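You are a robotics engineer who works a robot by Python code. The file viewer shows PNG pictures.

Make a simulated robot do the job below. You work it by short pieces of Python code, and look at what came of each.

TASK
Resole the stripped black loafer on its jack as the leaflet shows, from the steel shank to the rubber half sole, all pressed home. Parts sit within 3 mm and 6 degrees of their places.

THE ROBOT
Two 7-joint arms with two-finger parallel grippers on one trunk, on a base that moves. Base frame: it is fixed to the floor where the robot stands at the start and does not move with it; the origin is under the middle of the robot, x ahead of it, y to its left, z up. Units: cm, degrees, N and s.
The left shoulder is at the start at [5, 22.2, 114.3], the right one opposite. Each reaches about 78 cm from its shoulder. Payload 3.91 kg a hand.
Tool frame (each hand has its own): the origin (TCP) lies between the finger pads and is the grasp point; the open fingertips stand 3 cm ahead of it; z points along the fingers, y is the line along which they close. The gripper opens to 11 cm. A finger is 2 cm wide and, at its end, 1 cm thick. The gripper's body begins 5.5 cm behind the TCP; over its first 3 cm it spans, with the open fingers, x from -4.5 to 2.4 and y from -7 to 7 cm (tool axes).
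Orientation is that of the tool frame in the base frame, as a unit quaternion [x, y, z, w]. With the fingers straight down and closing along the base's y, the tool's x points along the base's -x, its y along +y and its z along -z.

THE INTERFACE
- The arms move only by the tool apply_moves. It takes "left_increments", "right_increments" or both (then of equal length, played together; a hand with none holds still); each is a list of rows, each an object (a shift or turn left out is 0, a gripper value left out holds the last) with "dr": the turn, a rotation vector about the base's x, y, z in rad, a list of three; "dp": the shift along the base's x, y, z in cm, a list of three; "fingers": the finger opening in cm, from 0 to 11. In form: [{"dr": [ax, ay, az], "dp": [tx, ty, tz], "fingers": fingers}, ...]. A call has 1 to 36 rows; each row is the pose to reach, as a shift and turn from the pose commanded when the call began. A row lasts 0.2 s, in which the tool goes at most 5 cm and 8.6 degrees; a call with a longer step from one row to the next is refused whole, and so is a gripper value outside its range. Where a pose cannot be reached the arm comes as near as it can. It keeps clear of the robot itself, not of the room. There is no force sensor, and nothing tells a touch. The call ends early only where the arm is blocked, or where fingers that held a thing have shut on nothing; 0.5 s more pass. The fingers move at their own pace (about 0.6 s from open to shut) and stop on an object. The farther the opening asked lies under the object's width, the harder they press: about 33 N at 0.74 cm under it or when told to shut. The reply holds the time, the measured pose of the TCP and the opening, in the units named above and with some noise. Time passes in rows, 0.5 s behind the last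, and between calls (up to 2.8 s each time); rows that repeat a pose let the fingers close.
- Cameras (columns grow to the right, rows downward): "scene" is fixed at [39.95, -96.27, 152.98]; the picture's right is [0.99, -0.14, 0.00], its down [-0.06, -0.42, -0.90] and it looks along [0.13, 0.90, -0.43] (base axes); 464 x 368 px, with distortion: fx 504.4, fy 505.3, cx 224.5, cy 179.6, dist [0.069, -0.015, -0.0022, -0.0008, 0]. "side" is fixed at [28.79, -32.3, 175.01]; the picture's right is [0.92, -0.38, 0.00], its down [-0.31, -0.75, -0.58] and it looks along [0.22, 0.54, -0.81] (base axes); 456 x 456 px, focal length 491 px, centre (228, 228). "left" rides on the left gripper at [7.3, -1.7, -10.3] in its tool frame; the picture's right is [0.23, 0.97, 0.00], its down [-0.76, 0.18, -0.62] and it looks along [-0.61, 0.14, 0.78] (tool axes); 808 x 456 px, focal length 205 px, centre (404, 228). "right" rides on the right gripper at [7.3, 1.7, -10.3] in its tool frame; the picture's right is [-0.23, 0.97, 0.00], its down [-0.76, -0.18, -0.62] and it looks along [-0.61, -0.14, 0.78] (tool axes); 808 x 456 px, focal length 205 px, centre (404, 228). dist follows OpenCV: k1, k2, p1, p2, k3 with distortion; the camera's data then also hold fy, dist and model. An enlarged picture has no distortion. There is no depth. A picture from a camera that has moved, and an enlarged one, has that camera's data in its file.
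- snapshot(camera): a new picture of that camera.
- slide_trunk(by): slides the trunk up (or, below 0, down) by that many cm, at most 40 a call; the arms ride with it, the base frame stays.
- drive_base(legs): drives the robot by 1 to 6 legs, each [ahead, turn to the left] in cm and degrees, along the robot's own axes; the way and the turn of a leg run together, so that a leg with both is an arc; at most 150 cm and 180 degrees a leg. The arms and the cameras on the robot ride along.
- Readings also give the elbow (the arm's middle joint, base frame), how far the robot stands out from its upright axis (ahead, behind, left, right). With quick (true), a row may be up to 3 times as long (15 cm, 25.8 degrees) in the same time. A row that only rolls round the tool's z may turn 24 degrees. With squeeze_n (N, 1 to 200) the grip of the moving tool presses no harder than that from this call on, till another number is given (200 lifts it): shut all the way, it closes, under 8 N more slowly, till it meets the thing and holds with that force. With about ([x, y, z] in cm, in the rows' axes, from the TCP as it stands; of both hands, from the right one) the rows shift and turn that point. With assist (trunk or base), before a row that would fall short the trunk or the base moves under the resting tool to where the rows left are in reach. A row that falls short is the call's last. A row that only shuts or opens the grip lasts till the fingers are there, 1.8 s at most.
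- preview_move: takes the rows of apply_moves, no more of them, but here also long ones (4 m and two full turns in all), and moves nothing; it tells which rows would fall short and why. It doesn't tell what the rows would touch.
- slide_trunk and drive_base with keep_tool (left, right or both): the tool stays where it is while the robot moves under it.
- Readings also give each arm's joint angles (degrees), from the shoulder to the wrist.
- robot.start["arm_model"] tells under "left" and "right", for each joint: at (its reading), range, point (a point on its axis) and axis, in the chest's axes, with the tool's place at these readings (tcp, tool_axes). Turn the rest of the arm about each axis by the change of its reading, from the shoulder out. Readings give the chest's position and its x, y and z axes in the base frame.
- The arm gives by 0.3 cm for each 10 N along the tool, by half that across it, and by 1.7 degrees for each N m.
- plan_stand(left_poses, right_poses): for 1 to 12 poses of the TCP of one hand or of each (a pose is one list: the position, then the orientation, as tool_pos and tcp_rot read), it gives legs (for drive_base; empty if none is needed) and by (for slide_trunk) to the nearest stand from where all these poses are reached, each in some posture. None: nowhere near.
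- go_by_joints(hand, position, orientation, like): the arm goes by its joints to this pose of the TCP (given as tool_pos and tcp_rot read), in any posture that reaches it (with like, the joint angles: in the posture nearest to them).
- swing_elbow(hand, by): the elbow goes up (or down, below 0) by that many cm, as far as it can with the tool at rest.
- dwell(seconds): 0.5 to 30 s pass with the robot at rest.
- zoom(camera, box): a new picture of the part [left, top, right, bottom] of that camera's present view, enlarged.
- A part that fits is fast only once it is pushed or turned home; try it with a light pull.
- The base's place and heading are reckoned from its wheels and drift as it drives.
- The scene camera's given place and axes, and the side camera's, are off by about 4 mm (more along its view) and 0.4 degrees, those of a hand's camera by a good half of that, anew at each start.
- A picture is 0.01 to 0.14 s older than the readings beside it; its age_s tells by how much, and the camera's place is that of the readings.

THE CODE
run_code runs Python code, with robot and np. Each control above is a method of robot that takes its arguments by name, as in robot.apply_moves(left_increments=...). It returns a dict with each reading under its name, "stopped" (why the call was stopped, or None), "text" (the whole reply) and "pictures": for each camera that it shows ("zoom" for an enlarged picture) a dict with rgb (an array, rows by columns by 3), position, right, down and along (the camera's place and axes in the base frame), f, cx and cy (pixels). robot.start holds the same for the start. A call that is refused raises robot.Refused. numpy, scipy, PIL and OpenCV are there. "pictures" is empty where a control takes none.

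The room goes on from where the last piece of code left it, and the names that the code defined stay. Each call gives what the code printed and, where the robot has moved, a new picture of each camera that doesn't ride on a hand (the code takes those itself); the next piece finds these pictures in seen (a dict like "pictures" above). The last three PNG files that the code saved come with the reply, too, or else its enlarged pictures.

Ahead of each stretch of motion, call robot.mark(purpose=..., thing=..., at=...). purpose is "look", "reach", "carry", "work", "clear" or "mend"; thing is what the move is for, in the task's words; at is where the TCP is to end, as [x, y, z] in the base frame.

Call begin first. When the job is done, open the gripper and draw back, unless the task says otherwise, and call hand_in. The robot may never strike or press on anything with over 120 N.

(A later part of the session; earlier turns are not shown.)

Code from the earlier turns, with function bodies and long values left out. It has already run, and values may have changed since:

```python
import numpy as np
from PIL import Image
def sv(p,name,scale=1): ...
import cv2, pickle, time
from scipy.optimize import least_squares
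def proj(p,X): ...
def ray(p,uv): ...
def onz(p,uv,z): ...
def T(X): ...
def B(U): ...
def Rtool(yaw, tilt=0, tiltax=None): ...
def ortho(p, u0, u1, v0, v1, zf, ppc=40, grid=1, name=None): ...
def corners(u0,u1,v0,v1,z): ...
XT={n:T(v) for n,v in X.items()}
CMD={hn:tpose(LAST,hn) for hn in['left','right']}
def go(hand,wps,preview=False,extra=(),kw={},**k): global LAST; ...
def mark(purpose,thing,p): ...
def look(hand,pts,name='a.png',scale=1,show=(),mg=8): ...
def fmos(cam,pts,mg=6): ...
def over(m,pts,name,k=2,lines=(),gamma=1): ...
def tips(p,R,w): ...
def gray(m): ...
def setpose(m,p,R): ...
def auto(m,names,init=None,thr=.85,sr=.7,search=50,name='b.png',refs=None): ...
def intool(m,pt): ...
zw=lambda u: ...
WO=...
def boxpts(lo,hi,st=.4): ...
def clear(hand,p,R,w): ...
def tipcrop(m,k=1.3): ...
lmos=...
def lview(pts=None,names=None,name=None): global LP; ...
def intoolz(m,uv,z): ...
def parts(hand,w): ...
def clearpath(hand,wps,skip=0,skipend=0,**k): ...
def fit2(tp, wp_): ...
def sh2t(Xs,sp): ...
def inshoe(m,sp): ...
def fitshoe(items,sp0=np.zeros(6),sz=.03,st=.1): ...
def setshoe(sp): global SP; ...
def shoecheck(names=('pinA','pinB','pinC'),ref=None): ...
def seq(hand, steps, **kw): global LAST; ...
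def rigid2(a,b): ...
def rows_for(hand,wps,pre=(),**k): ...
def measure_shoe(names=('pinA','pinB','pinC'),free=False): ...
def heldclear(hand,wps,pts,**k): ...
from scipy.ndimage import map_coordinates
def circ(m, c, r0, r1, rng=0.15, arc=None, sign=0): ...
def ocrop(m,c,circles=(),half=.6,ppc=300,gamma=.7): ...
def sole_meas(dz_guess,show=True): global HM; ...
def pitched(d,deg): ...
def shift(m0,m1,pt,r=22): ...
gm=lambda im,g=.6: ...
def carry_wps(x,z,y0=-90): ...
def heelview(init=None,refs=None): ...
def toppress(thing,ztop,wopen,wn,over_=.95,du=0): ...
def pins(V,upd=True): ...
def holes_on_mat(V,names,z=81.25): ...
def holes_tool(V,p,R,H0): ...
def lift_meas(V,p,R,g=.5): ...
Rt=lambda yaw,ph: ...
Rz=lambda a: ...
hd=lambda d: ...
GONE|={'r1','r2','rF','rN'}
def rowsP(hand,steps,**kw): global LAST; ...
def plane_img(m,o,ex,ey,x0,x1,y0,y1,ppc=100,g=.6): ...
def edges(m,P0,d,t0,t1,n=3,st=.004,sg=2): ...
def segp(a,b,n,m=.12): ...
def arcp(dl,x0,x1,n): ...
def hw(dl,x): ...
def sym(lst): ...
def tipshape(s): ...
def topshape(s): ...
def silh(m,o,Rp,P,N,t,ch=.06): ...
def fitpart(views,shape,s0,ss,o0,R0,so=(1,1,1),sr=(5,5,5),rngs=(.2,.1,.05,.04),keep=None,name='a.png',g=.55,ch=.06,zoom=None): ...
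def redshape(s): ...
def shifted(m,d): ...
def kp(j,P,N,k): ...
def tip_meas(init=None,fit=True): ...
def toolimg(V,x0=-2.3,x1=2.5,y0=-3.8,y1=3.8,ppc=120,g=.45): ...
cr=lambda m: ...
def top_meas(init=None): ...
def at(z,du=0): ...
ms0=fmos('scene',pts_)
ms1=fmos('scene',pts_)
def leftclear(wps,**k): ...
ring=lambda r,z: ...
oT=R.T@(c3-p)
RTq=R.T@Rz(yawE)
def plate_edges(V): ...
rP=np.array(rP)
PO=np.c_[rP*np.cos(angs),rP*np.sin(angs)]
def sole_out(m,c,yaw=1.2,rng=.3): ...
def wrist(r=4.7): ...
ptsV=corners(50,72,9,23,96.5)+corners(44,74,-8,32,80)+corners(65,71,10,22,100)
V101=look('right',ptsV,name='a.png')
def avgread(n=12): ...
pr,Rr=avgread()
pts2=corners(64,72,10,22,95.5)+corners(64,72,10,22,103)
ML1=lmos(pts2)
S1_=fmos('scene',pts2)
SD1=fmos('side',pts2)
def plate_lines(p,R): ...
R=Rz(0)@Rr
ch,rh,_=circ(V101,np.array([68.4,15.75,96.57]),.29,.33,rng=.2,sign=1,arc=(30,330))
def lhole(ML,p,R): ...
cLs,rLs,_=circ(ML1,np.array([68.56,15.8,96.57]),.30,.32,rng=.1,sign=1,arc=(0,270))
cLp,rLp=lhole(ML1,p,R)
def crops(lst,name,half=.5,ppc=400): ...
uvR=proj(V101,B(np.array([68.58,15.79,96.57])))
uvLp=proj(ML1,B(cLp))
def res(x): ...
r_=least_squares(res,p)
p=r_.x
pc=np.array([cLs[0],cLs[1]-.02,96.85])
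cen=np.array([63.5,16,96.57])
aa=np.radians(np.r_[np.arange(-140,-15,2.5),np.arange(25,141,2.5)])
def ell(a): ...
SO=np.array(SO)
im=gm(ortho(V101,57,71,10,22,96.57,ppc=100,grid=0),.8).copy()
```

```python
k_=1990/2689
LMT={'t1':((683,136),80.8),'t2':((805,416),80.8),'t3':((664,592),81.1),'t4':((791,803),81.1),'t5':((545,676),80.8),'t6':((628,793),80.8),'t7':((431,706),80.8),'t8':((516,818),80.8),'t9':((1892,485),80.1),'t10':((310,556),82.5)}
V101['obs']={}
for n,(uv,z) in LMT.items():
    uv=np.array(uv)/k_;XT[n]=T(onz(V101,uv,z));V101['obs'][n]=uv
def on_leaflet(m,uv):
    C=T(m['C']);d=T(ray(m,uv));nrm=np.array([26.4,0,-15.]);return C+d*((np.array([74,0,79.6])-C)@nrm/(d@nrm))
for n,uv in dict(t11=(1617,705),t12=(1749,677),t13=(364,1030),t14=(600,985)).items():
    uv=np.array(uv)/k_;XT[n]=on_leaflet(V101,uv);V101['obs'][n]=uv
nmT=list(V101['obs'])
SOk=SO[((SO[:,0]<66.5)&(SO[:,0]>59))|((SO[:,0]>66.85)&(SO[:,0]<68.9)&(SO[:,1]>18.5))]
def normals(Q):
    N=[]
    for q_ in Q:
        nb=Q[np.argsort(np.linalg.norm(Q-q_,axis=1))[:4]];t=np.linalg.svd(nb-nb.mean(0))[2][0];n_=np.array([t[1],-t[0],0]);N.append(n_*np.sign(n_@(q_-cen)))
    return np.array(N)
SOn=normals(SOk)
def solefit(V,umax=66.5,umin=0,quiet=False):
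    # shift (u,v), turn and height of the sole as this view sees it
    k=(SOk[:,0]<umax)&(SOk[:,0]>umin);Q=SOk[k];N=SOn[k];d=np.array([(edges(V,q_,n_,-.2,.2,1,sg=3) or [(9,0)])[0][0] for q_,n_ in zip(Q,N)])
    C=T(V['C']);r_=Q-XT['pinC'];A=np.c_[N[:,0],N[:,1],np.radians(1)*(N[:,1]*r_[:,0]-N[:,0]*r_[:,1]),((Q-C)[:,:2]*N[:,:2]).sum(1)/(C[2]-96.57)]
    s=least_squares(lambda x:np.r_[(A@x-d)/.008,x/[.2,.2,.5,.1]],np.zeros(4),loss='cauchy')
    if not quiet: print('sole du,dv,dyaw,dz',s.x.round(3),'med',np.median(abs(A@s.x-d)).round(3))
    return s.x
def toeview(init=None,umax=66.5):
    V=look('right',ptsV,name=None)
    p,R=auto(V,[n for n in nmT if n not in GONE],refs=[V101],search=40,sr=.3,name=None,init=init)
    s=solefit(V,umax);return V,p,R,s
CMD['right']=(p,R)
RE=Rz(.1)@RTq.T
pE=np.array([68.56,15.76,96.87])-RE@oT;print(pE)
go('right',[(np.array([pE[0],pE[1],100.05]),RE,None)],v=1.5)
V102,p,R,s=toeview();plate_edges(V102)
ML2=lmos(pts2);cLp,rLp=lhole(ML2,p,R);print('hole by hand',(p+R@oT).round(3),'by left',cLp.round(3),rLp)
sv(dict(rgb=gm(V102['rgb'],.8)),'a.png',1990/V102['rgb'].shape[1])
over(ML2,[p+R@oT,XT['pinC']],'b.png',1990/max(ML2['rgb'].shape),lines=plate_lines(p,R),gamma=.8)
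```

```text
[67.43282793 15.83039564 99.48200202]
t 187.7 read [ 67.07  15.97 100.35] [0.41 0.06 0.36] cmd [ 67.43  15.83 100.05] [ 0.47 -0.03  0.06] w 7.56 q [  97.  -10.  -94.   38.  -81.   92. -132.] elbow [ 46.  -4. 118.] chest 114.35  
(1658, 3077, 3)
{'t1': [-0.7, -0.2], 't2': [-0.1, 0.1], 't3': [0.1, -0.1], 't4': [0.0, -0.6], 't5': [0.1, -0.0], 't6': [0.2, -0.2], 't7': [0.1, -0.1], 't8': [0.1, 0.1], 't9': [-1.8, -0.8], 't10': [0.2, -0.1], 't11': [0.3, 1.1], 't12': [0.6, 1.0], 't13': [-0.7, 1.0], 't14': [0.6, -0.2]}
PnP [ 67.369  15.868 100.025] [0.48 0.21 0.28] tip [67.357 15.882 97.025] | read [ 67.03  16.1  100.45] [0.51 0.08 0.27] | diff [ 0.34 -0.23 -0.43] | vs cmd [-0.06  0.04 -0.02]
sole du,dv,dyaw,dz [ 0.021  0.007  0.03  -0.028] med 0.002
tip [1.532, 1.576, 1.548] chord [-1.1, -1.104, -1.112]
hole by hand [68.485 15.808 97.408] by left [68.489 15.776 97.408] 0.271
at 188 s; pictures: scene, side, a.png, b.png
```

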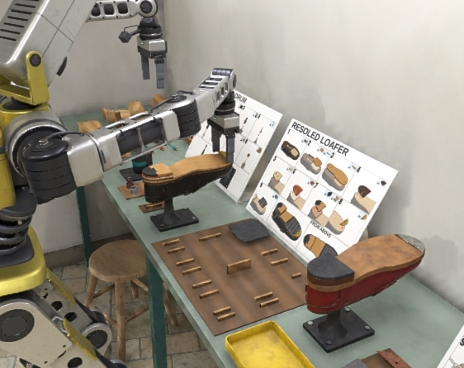

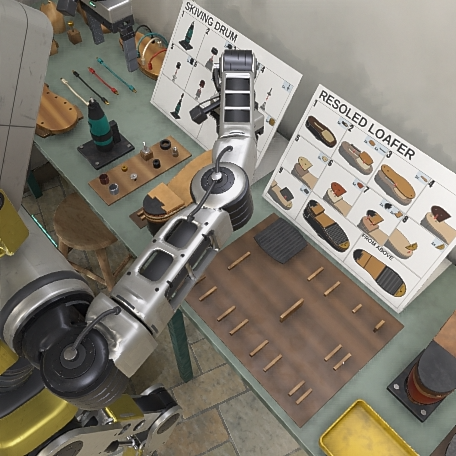

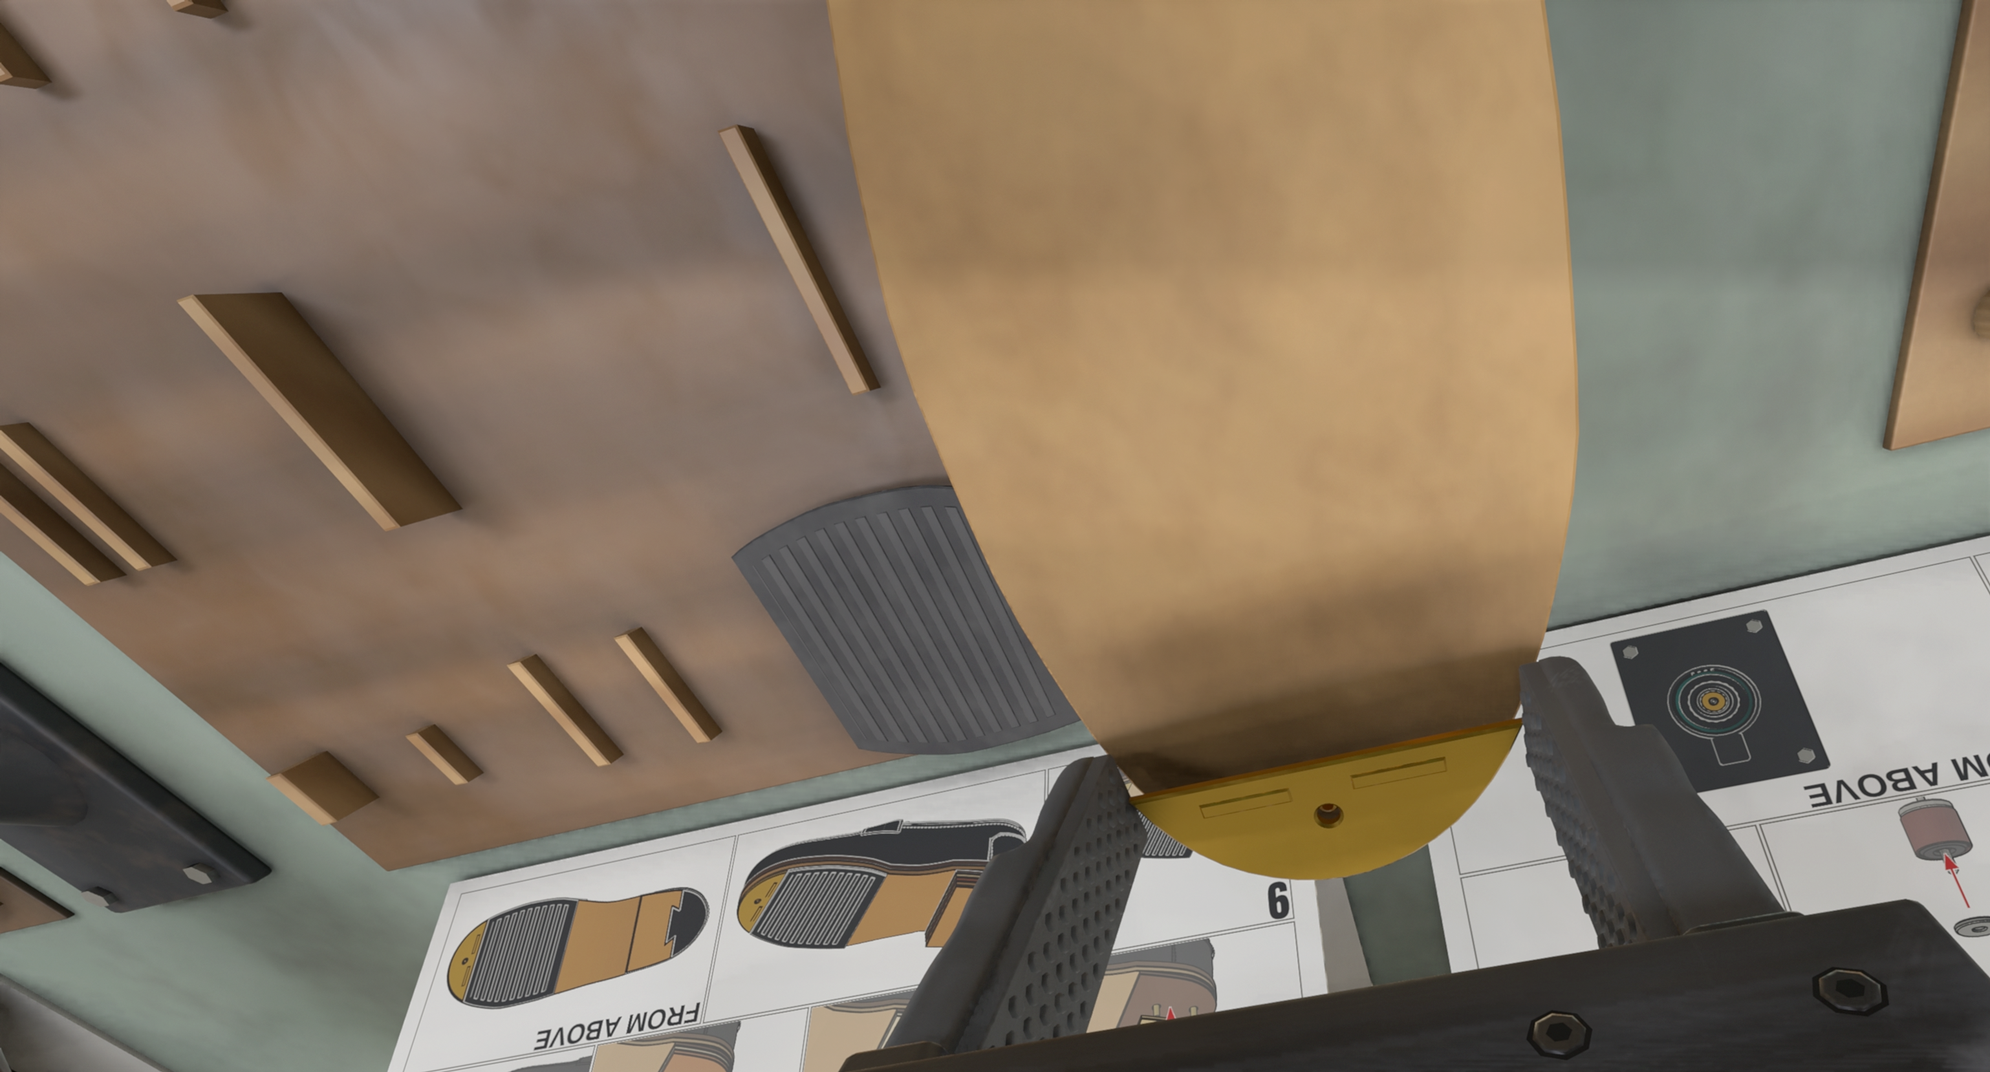

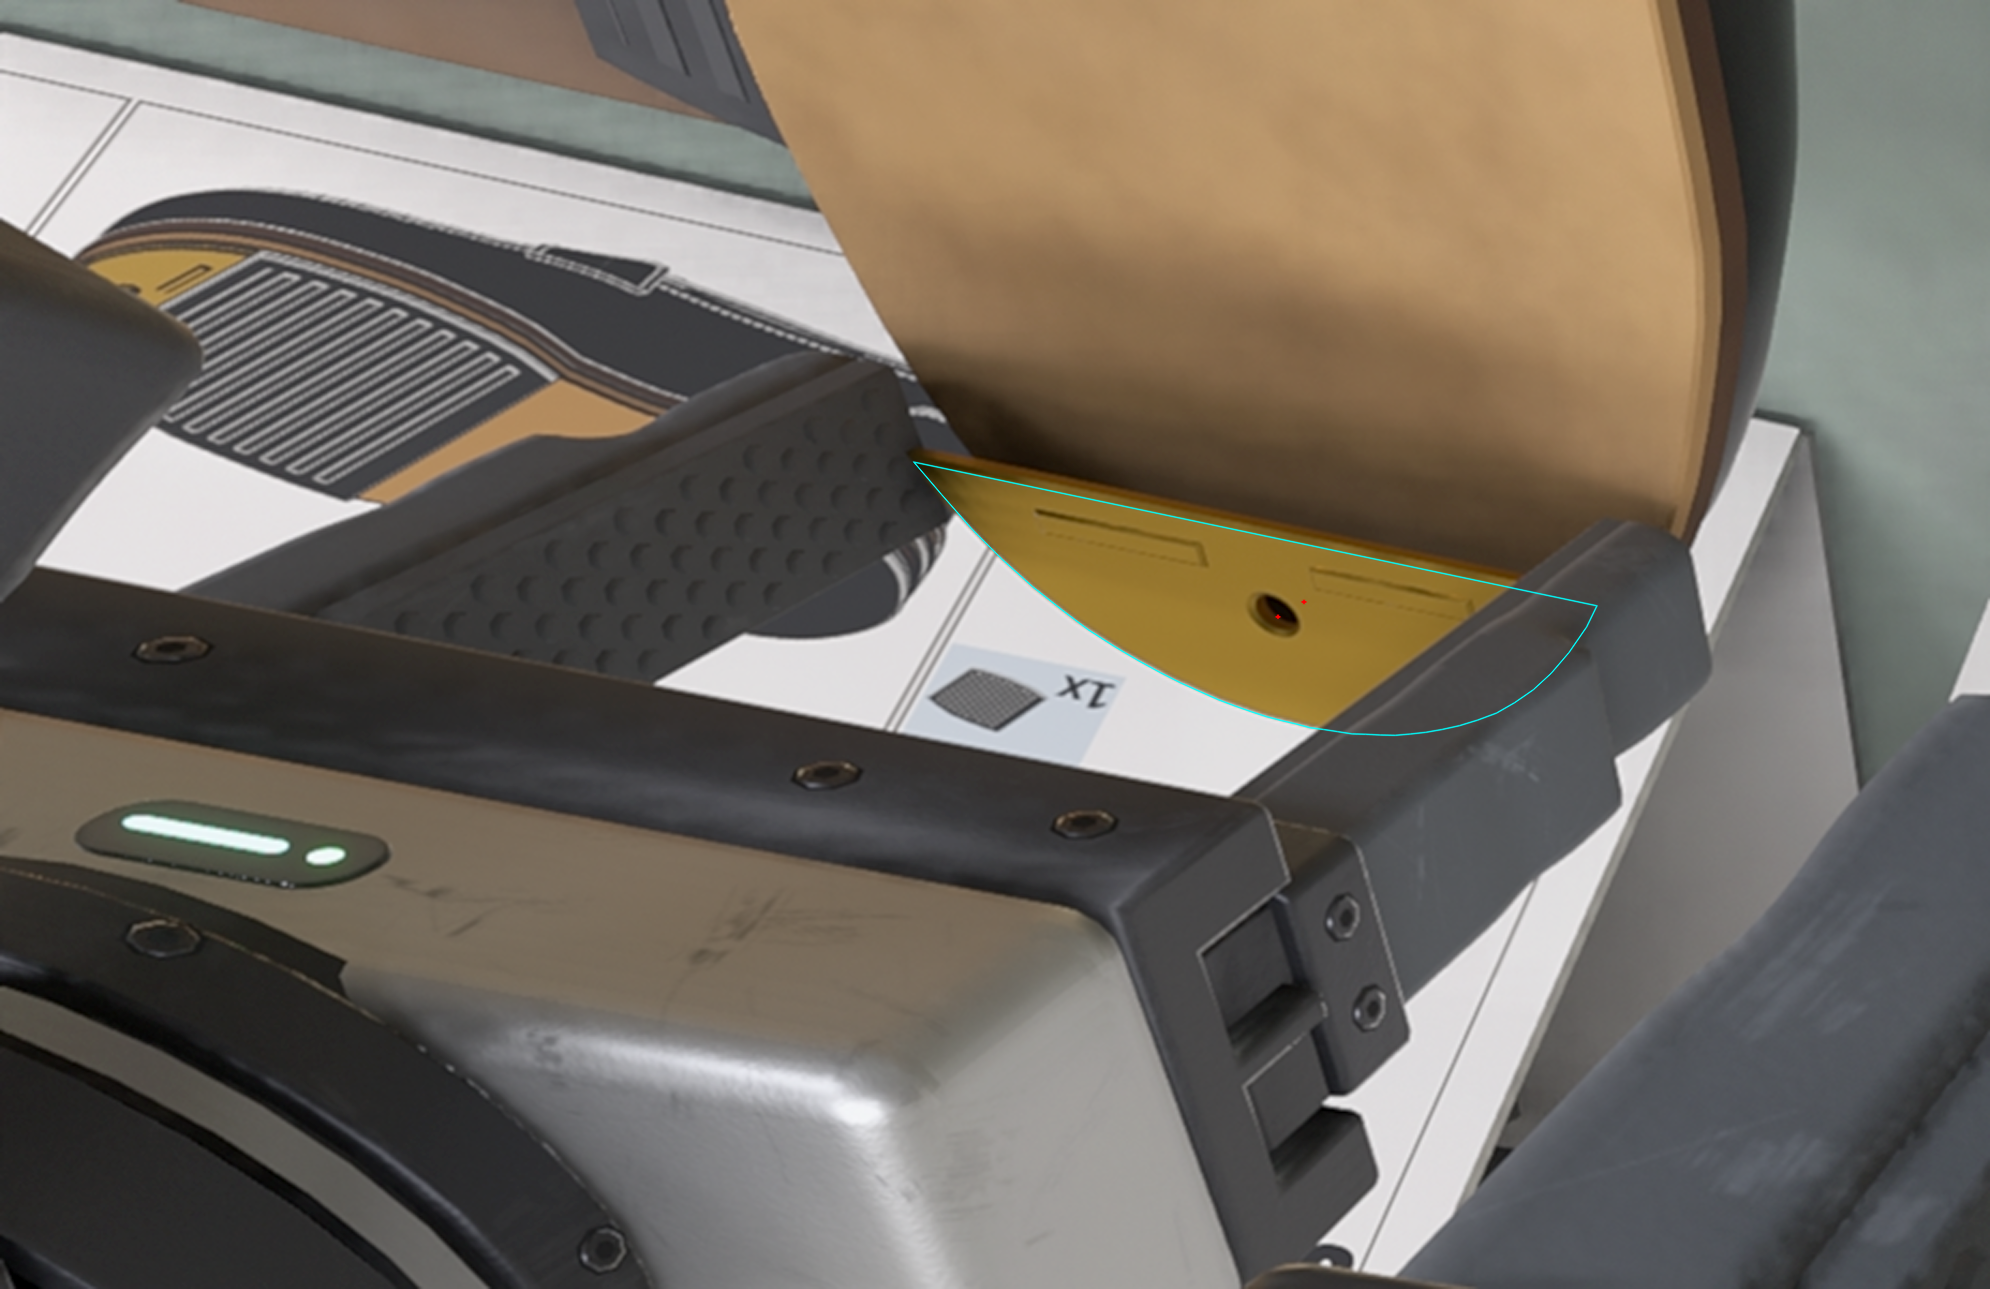

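```python
CMD['right']=(p,R)
d=np.array([.07,-.03,0])
seq('right',[(p+d*.8-[0,0,.08],None),(p+d-[0,0,.18],None),(p+d-[0,0,.27],None)])
def plate_meas():
    V,p,R,s=toeview(umax=66);plate_edges(V)
    ML=lmos(pts2);cLp,rLp=lhole(ML,p,R);print('hole by hand',(p+R@oT).round(3),'by left',cLp.round(3),rLp,'pin',XT['pinC'])
    Image.fromarray(np.hstack([ocrop(m,c,[(c,.29,(0,255,255))],half=.5,ppc=400,gamma=.5) for m,c in((V,p+R@oT),(ML,cLp))])).save('c.png')
    return V,ML,p,R
V103,ML3,p,R=plate_meas()
S3_=fmos('scene',corners(64,72,10,22,95.5)+corners(64,72,10,22,99));over(S3_,[],'b.png',4,gamma=.8)
```

```text
t 188.7 read [ 67.05  15.92 100.09] [0.41 0.06 0.36] cmd [67.44 15.84 99.76] [0.48 0.21 0.28] w 7.56 q [  97.  -10.  -94.   37.  -81.   92. -132.] elbow [ 47.  -5. 118.] chest 114.35  
(1675, 3149, 3)
{'t1': [-0.7, -0.1], 't2': [-0.1, 0.1], 't3': [-0.0, -0.0], 't4': [-0.1, -0.7], 't5': [0.1, -0.1], 't6': [0.4, -0.5], 't7': [0.0, -0.1], 't8': [0.4, -0.0], 't9': [-2.1, -0.7], 't10': [0.0, 0.1], 't11': [0.3, 1.0], 't12': [0.8, 0.9], 't13': [-0.8, 1.1], 't14': [0.6, -0.2]}
PnP [67.435 15.862 99.681] [0.47 0.21 0.29] tip [67.424 15.877 96.681] | read [ 67.06  15.96 100.22] [0.47 0.04 0.24] | diff [ 0.37 -0.1  -0.54] | vs cmd [-0.    0.02 -0.07]
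sole du,dv,dyaw,dz [ 0.017  0.014  0.088 -0.03 ] med 0.001
tip [1.54, 1.576, 1.56] chord [-1.1, -1.108, -1.108]
hole by hand [68.551 15.802 97.064] by left [68.552 15.788 97.064] 0.274 pin [68.56  15.76  96.855]
at 189 s; pictures: scene, side, c.png, b.png
```

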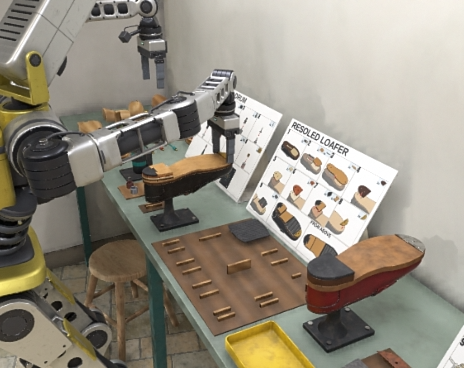

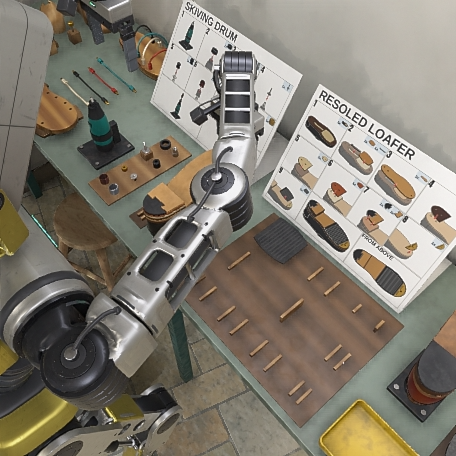

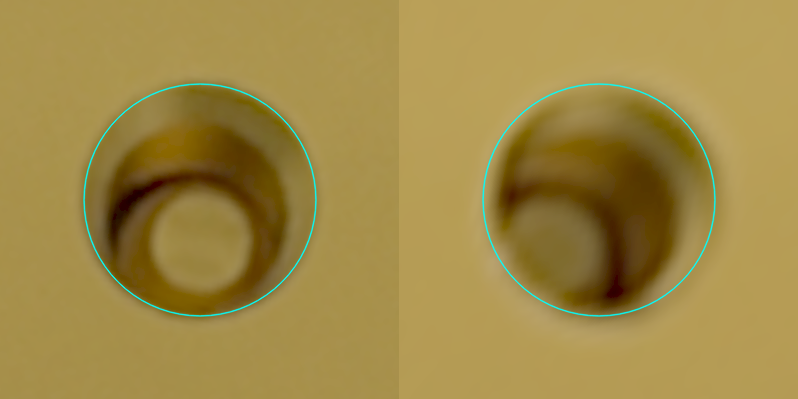

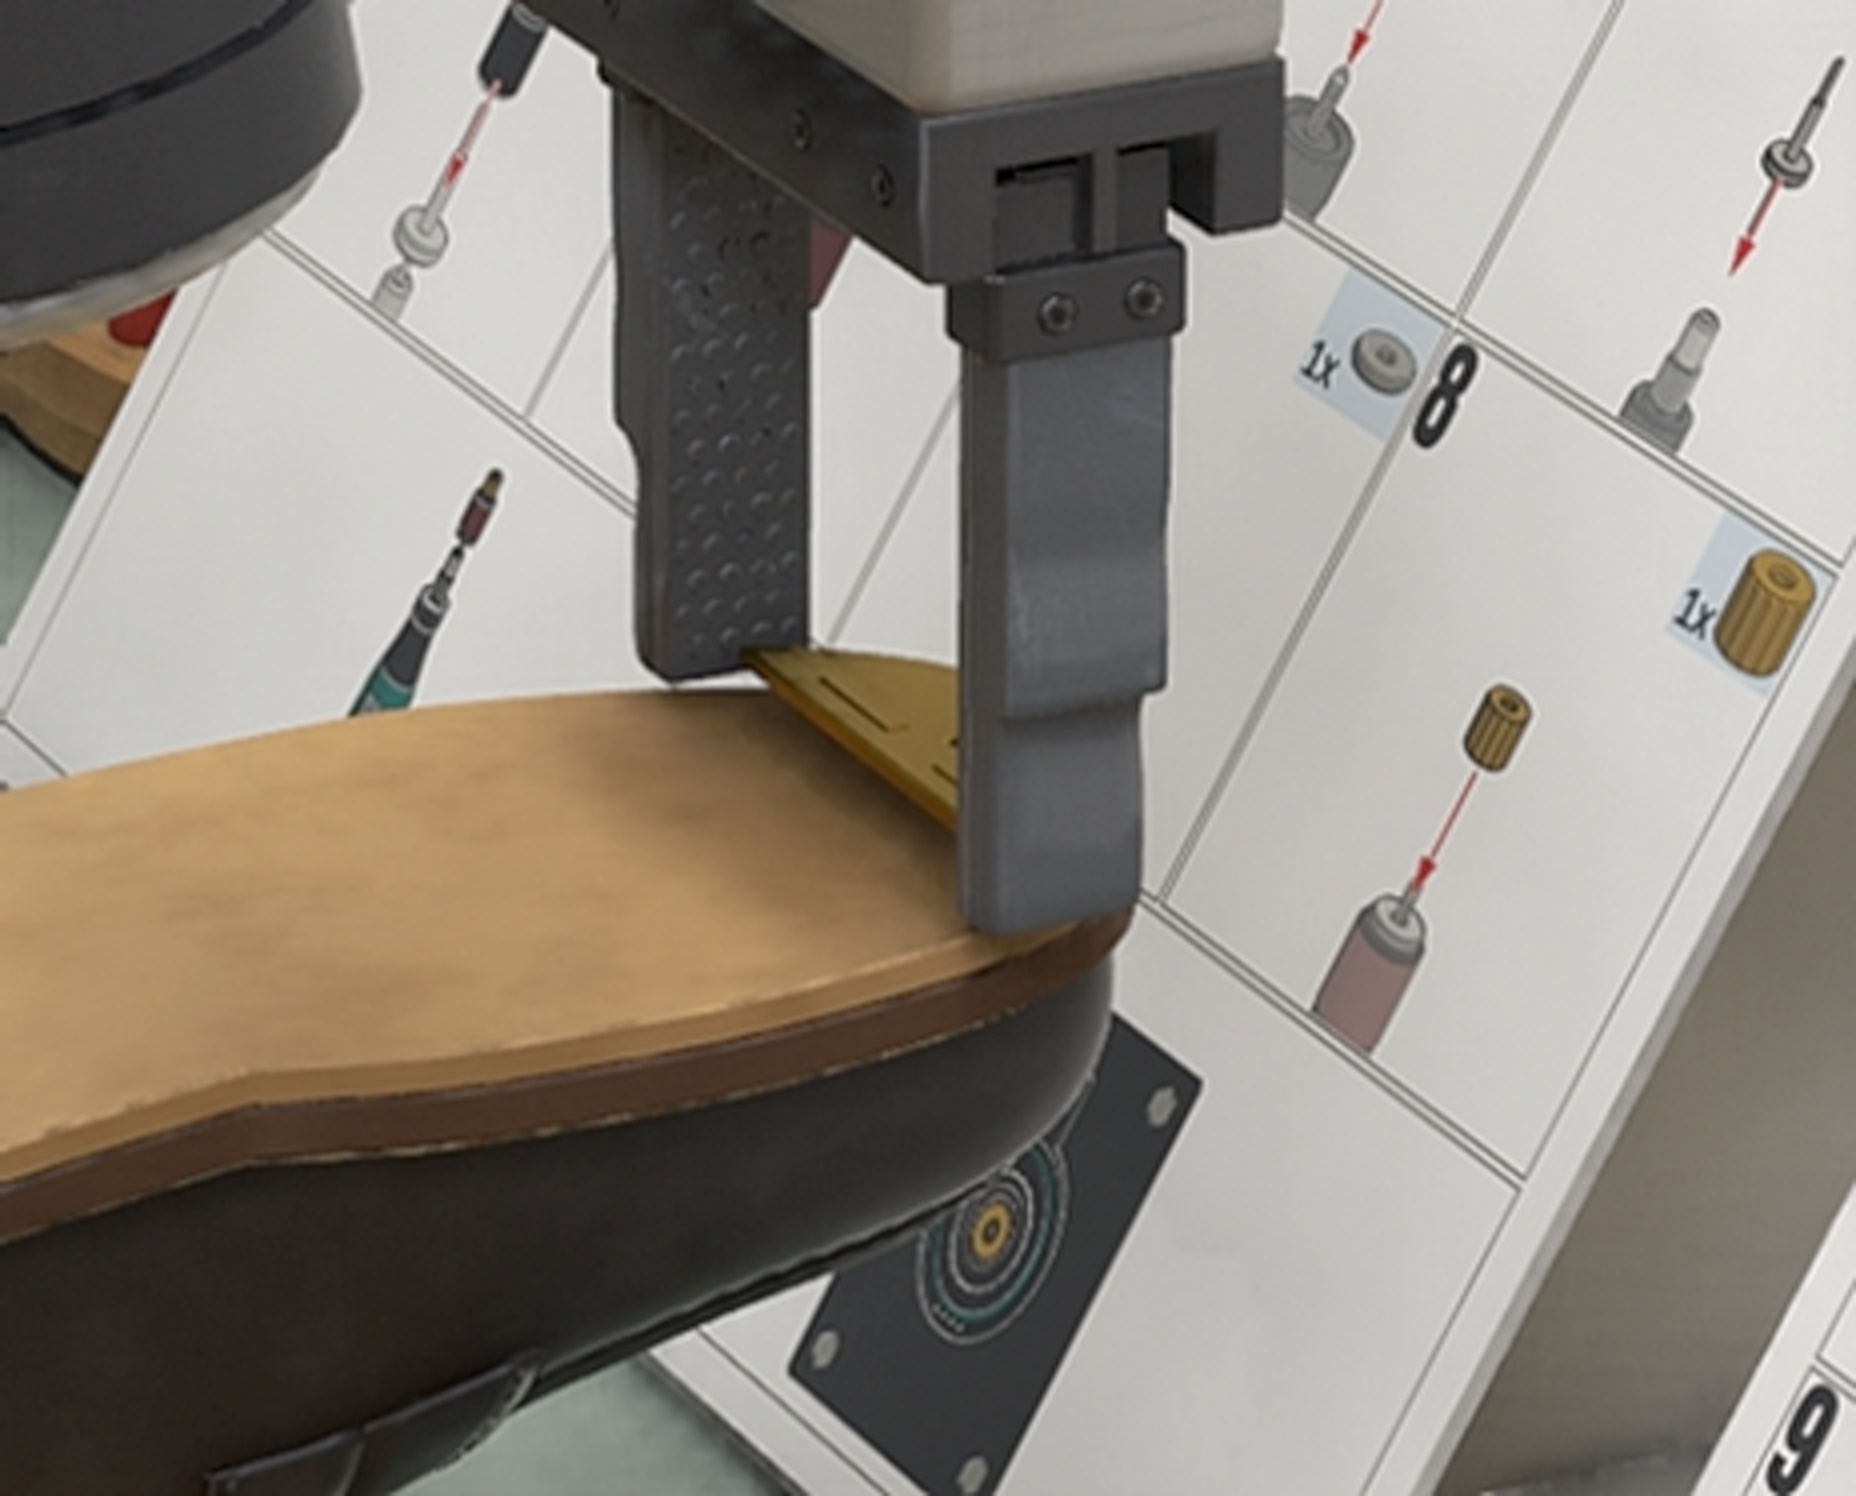

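```python
g0=gray(ms0).mean(2);g1=gray(ms1).mean(2)
from scipy.ndimage import gaussian_filter
g0=gaussian_filter(g0,1);g1=gaussian_filter(g1,1)
rows_=[]
Wr=WO[WO[:,1]<15.5] if WO.shape[1]>=2 else None
print(WO.shape,WO[:3])
for u_ in np.arange(44,58.1,1):
    i=np.argmin(abs(Wr[:,0]-u_));w_=Wr[i]
    z_=w_[2] if len(w_)>2 else np.interp(u_,[50.6,57.3],[94.4,96.1])
    uv=proj(ms0,B(np.array([w_[0],w_[1],z_])));x,y=uv
    if x>g0.shape[1]-8: continue
    X,Y=np.meshgrid(np.arange(x-6,x+6),np.arange(y-10,y+20))
    f=lambda d:(map_coordinates(g1,[Y+d[0],X],order=3)*d[1]-map_coordinates(g0,[Y,X],order=3)).ravel()
    r_=least_squares(f,[-2,1]);k=np.linalg.norm(B(np.array([w_[0],w_[1],z_]))-ms0['C'])/ms0['f']
    rows_.append((w_[0],-r_.x[0]*k/.9,r_.cost))
rows_=np.array(rows_);print(rows_.round(3))
c_=least_squares(lambda c:(c[0]*(c[1]-rows_[:,0])-rows_[:,1])/.005,[.007,66],loss='cauchy').x;print(c_)
```

```text
(32, 2) [[43.4 16.1]
 [43.7 14.8]
 [44.4 13.9]]
[[  43.7      0.123  730.19 ]
 [  45.3      0.109 1077.666]
 [  46.5      0.114 1700.06 ]
 [  46.5      0.114 1700.06 ]
 [  48.5      0.101 3477.489]
 [  48.5      0.101 3477.489]
 [  51.       0.1    340.455]
 [  51.       0.101  578.308]
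 [  51.       0.102  854.06 ]
 [  53.       0.1    274.295]
 [  54.7      0.099  519.997]
 [  54.7      0.1   1198.455]
 [  54.7      0.091 1448.828]]
[  0.00197641 102.73194501]
at 189 s; pictures: none, as the robot has not moved
```

```python
CMD['right']=(p,R)
c=p+np.array([.01,-.035,-.06]);zc=96.87+3.08
mark('work','brass toe plate',np.array([68.45,15.78,zc]))
Ru=Rtool(.3)
rowsP('right',[(c,R,None),(c,R,8.3),(c+[.05,0,.45],R,None),(c+[.5,-.03,1.0],Ru,None),(np.array([68.35,15.78,zc+.85]),Ru,1.7),(np.array([68.45,15.78,zc+.75]),Ru,None)],squeeze_n=200)
V104,p,R,s=toeview(umax=66)
ML4=lmos(pts2)
sv(dict(rgb=gm(ML4['rgb'],.8)),'a.png',2)
ptsS=corners(42,72,10,22,93)+corners(42,72,10,22,99)
S4_=fmos('scene',ptsS);over(S4_,[],'b.png',2.3,gamma=.8)
Image.fromarray(gm(ortho(V104,65.5,71,10.5,21,96.95,ppc=150,grid=1),.7)).save('c.png')
```

```text
t 190.6 read [ 68.07  15.77 101.26] [ 0.66 -0.19 -0.26] cmd [ 68.45  15.78 100.7 ] [ 0.3  0.  -0. ] w 1.72 q [  98.  -14.  -94.   28.  -81.   94. -138.] elbow [ 46.  -2. 118.] chest 114.35  
(1550, 3095, 3)
{'t1': [-0.9, 0.3], 't2': [-0.1, 0.3], 't3': [-0.1, -0.1], 't4': [0.2, -0.1], 't5': [-0.0, 0.2], 't6': [0.2, -0.1], 't7': [0.0, -0.0], 't8': [0.3, -0.1], 't9': [-0.6, 0.4], 't10': [0.3, 0.1], 't11': [0.4, -0.1], 't12': [1.1, -0.3], 't13': [-1.2, -0.1], 't14': [0.1, -0.3]}
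PnP [ 68.501  15.682 100.814] [ 0.5   0.02 -0.29] tip [68.5   15.667 97.814] | read [ 68.19  15.8  101.25] [ 0.48 -0.08 -0.33] | diff [ 0.31 -0.12 -0.44] | vs cmd [ 0.05 -0.1   0.11]
sole du,dv,dyaw,dz [ 0.017 -0.004  0.045 -0.005] med 0.002
at 191 s; pictures: scene, side, a.png, b.png, c.png
```

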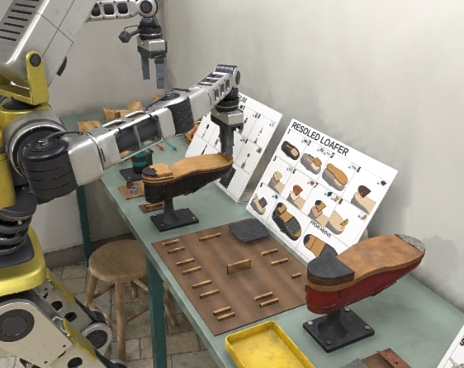

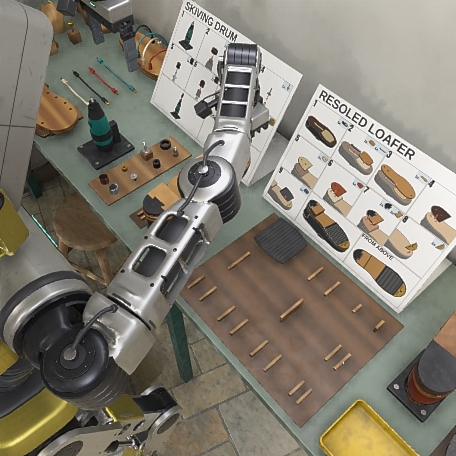

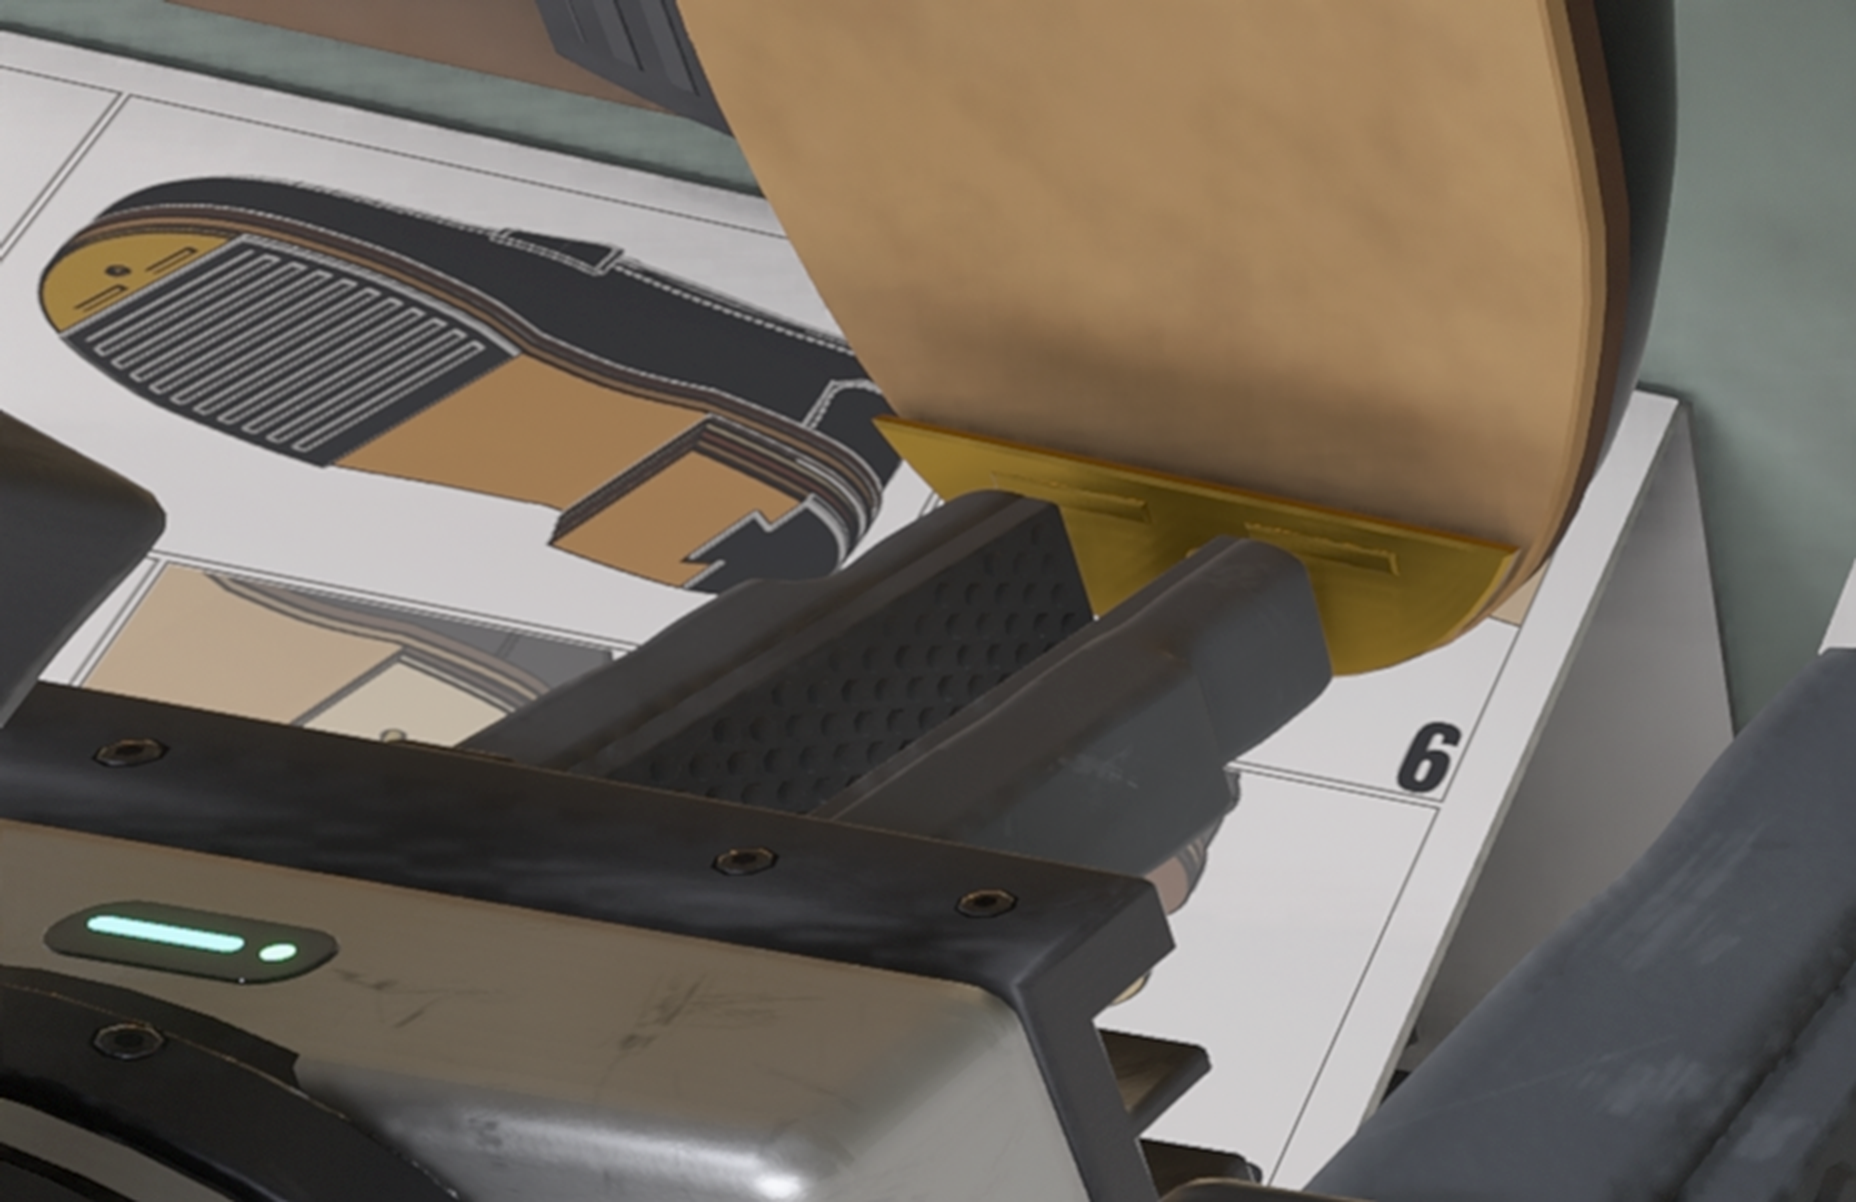

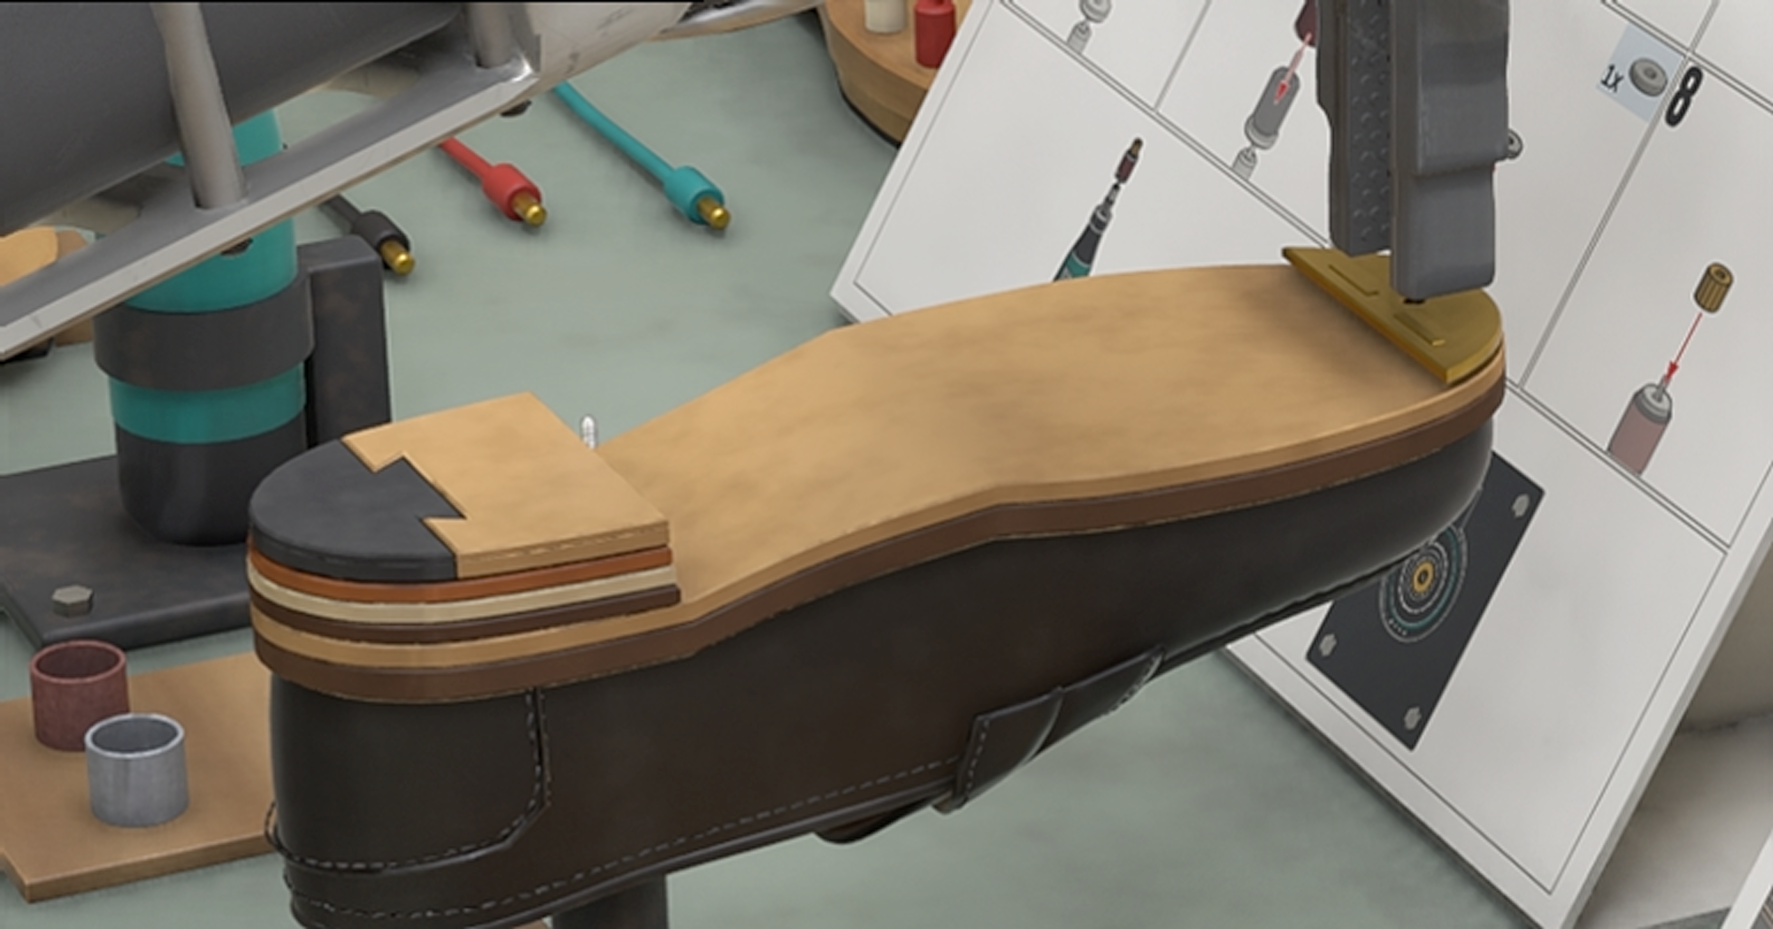

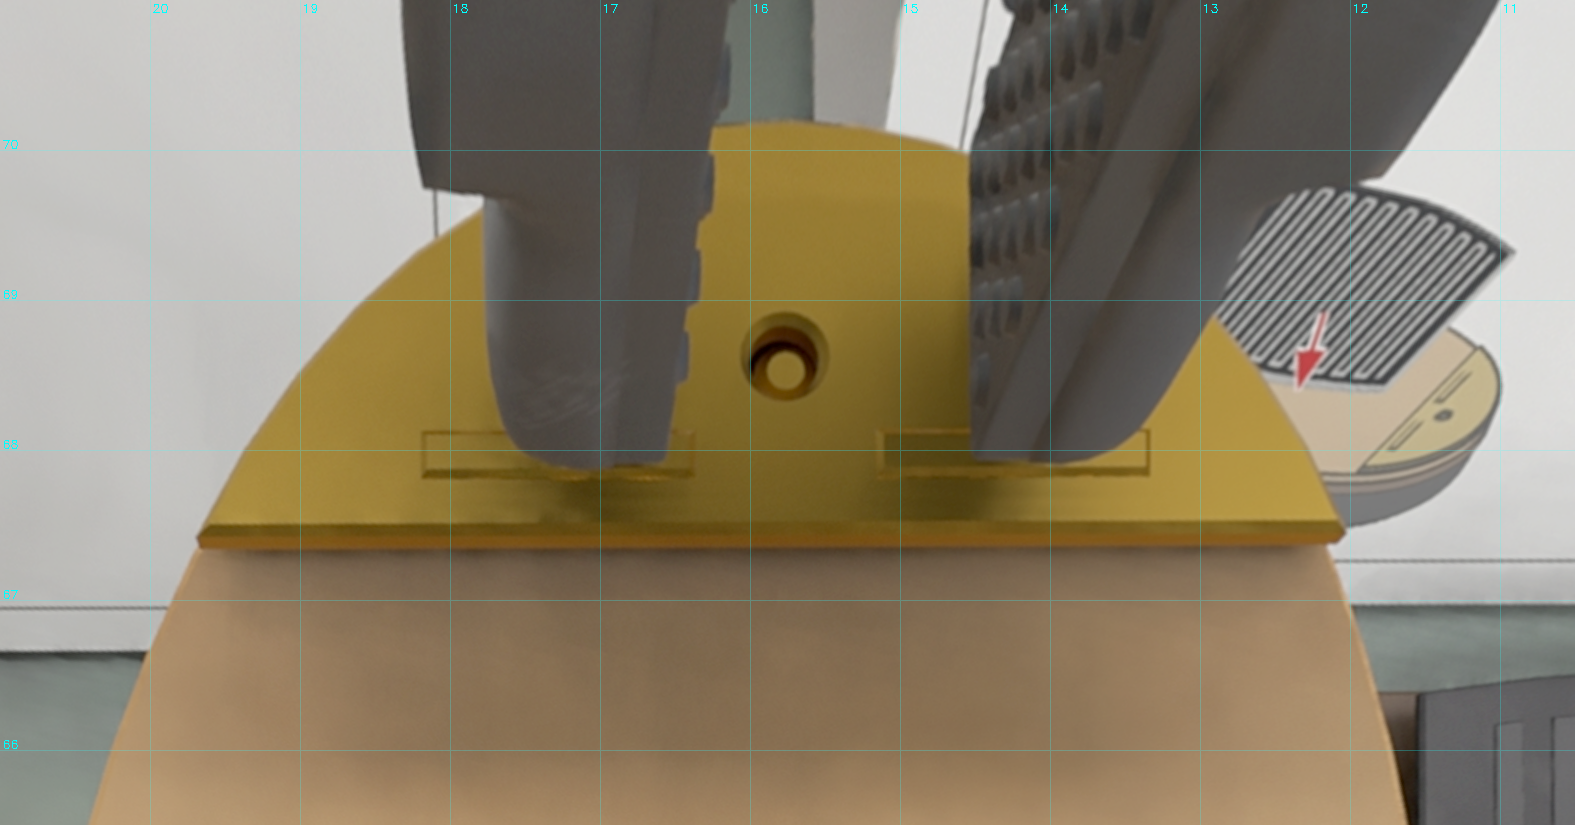

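```python
CMD['right']=(p,R)
q=np.array([68.5,15.74,0.])
def at(z,du=0): return np.array([q[0]+du,q[1],z])
seq('right',[(at(zc+.55),None),(at(zc+.25),None),(at(zc),None),(at(zc-.22),None)])
def press_meas():
    V,p,R,s=toeview(init=(at(zc),CMD['right'][1]),umax=66)
    print('force',(p[2]-CMD['right'][0][2])/.03)
    S=fmos('scene',ptsS);over(S,[],'b.png',2.3,gamma=.8)
    print('heel',shift(S4_,S,[46.4,13,96.5]),'toe',shift(S4_,S,[69.6,13.6,95.6]))
    Image.fromarray(gm(ortho(V,65.5,71,10.5,21,96.87,ppc=150,grid=1),.7)).save('c.png')
    return V,p,R
V105,p,R=press_meas()
```

```text
t 191.7 read [ 68.17  15.77 100.33] [ 0.55 -0.19 -0.26] cmd [68.5  15.74 99.73] [ 0.5   0.02 -0.29] w 1.76 q [  97.  -14.  -95.   28.  -82.   93. -138.] elbow [ 45.  -2. 118.] chest 114.37  
(1597, 3428, 3)
{'t1': [-1.3, 0.4], 't2': [-0.1, 0.2], 't3': [-0.1, -0.1], 't4': [0.3, -0.2], 't5': [0.0, -0.1], 't6': [0.2, -0.2], 't7': [0.0, -0.0], 't8': [0.1, 0.3], 't9': [-1.1, 0.3], 't10': [0.4, -0.0], 't11': [0.7, -0.0], 't12': [1.6, -0.2], 't13': [-1.4, -0.0], 't14': [0.3, -0.4]}
PnP [68.591 15.724 99.91 ] [ 0.46  0.02 -0.25] tip [68.59  15.711 96.91 ] | read [ 68.13  15.9  100.37] [ 0.59 -0.16 -0.24] | diff [ 0.47 -0.18 -0.46] | vs cmd [ 0.09 -0.02  0.18]
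sole du,dv,dyaw,dz [ 0.017 -0.001  0.059 -0.011] med 0.002
force 6.014091222093991
heel (array([-0.006, -0.006]), 1.0) toe (array([0.   , 0.024]), 0.97)
at 192 s; pictures: scene, side, b.png, c.png
```

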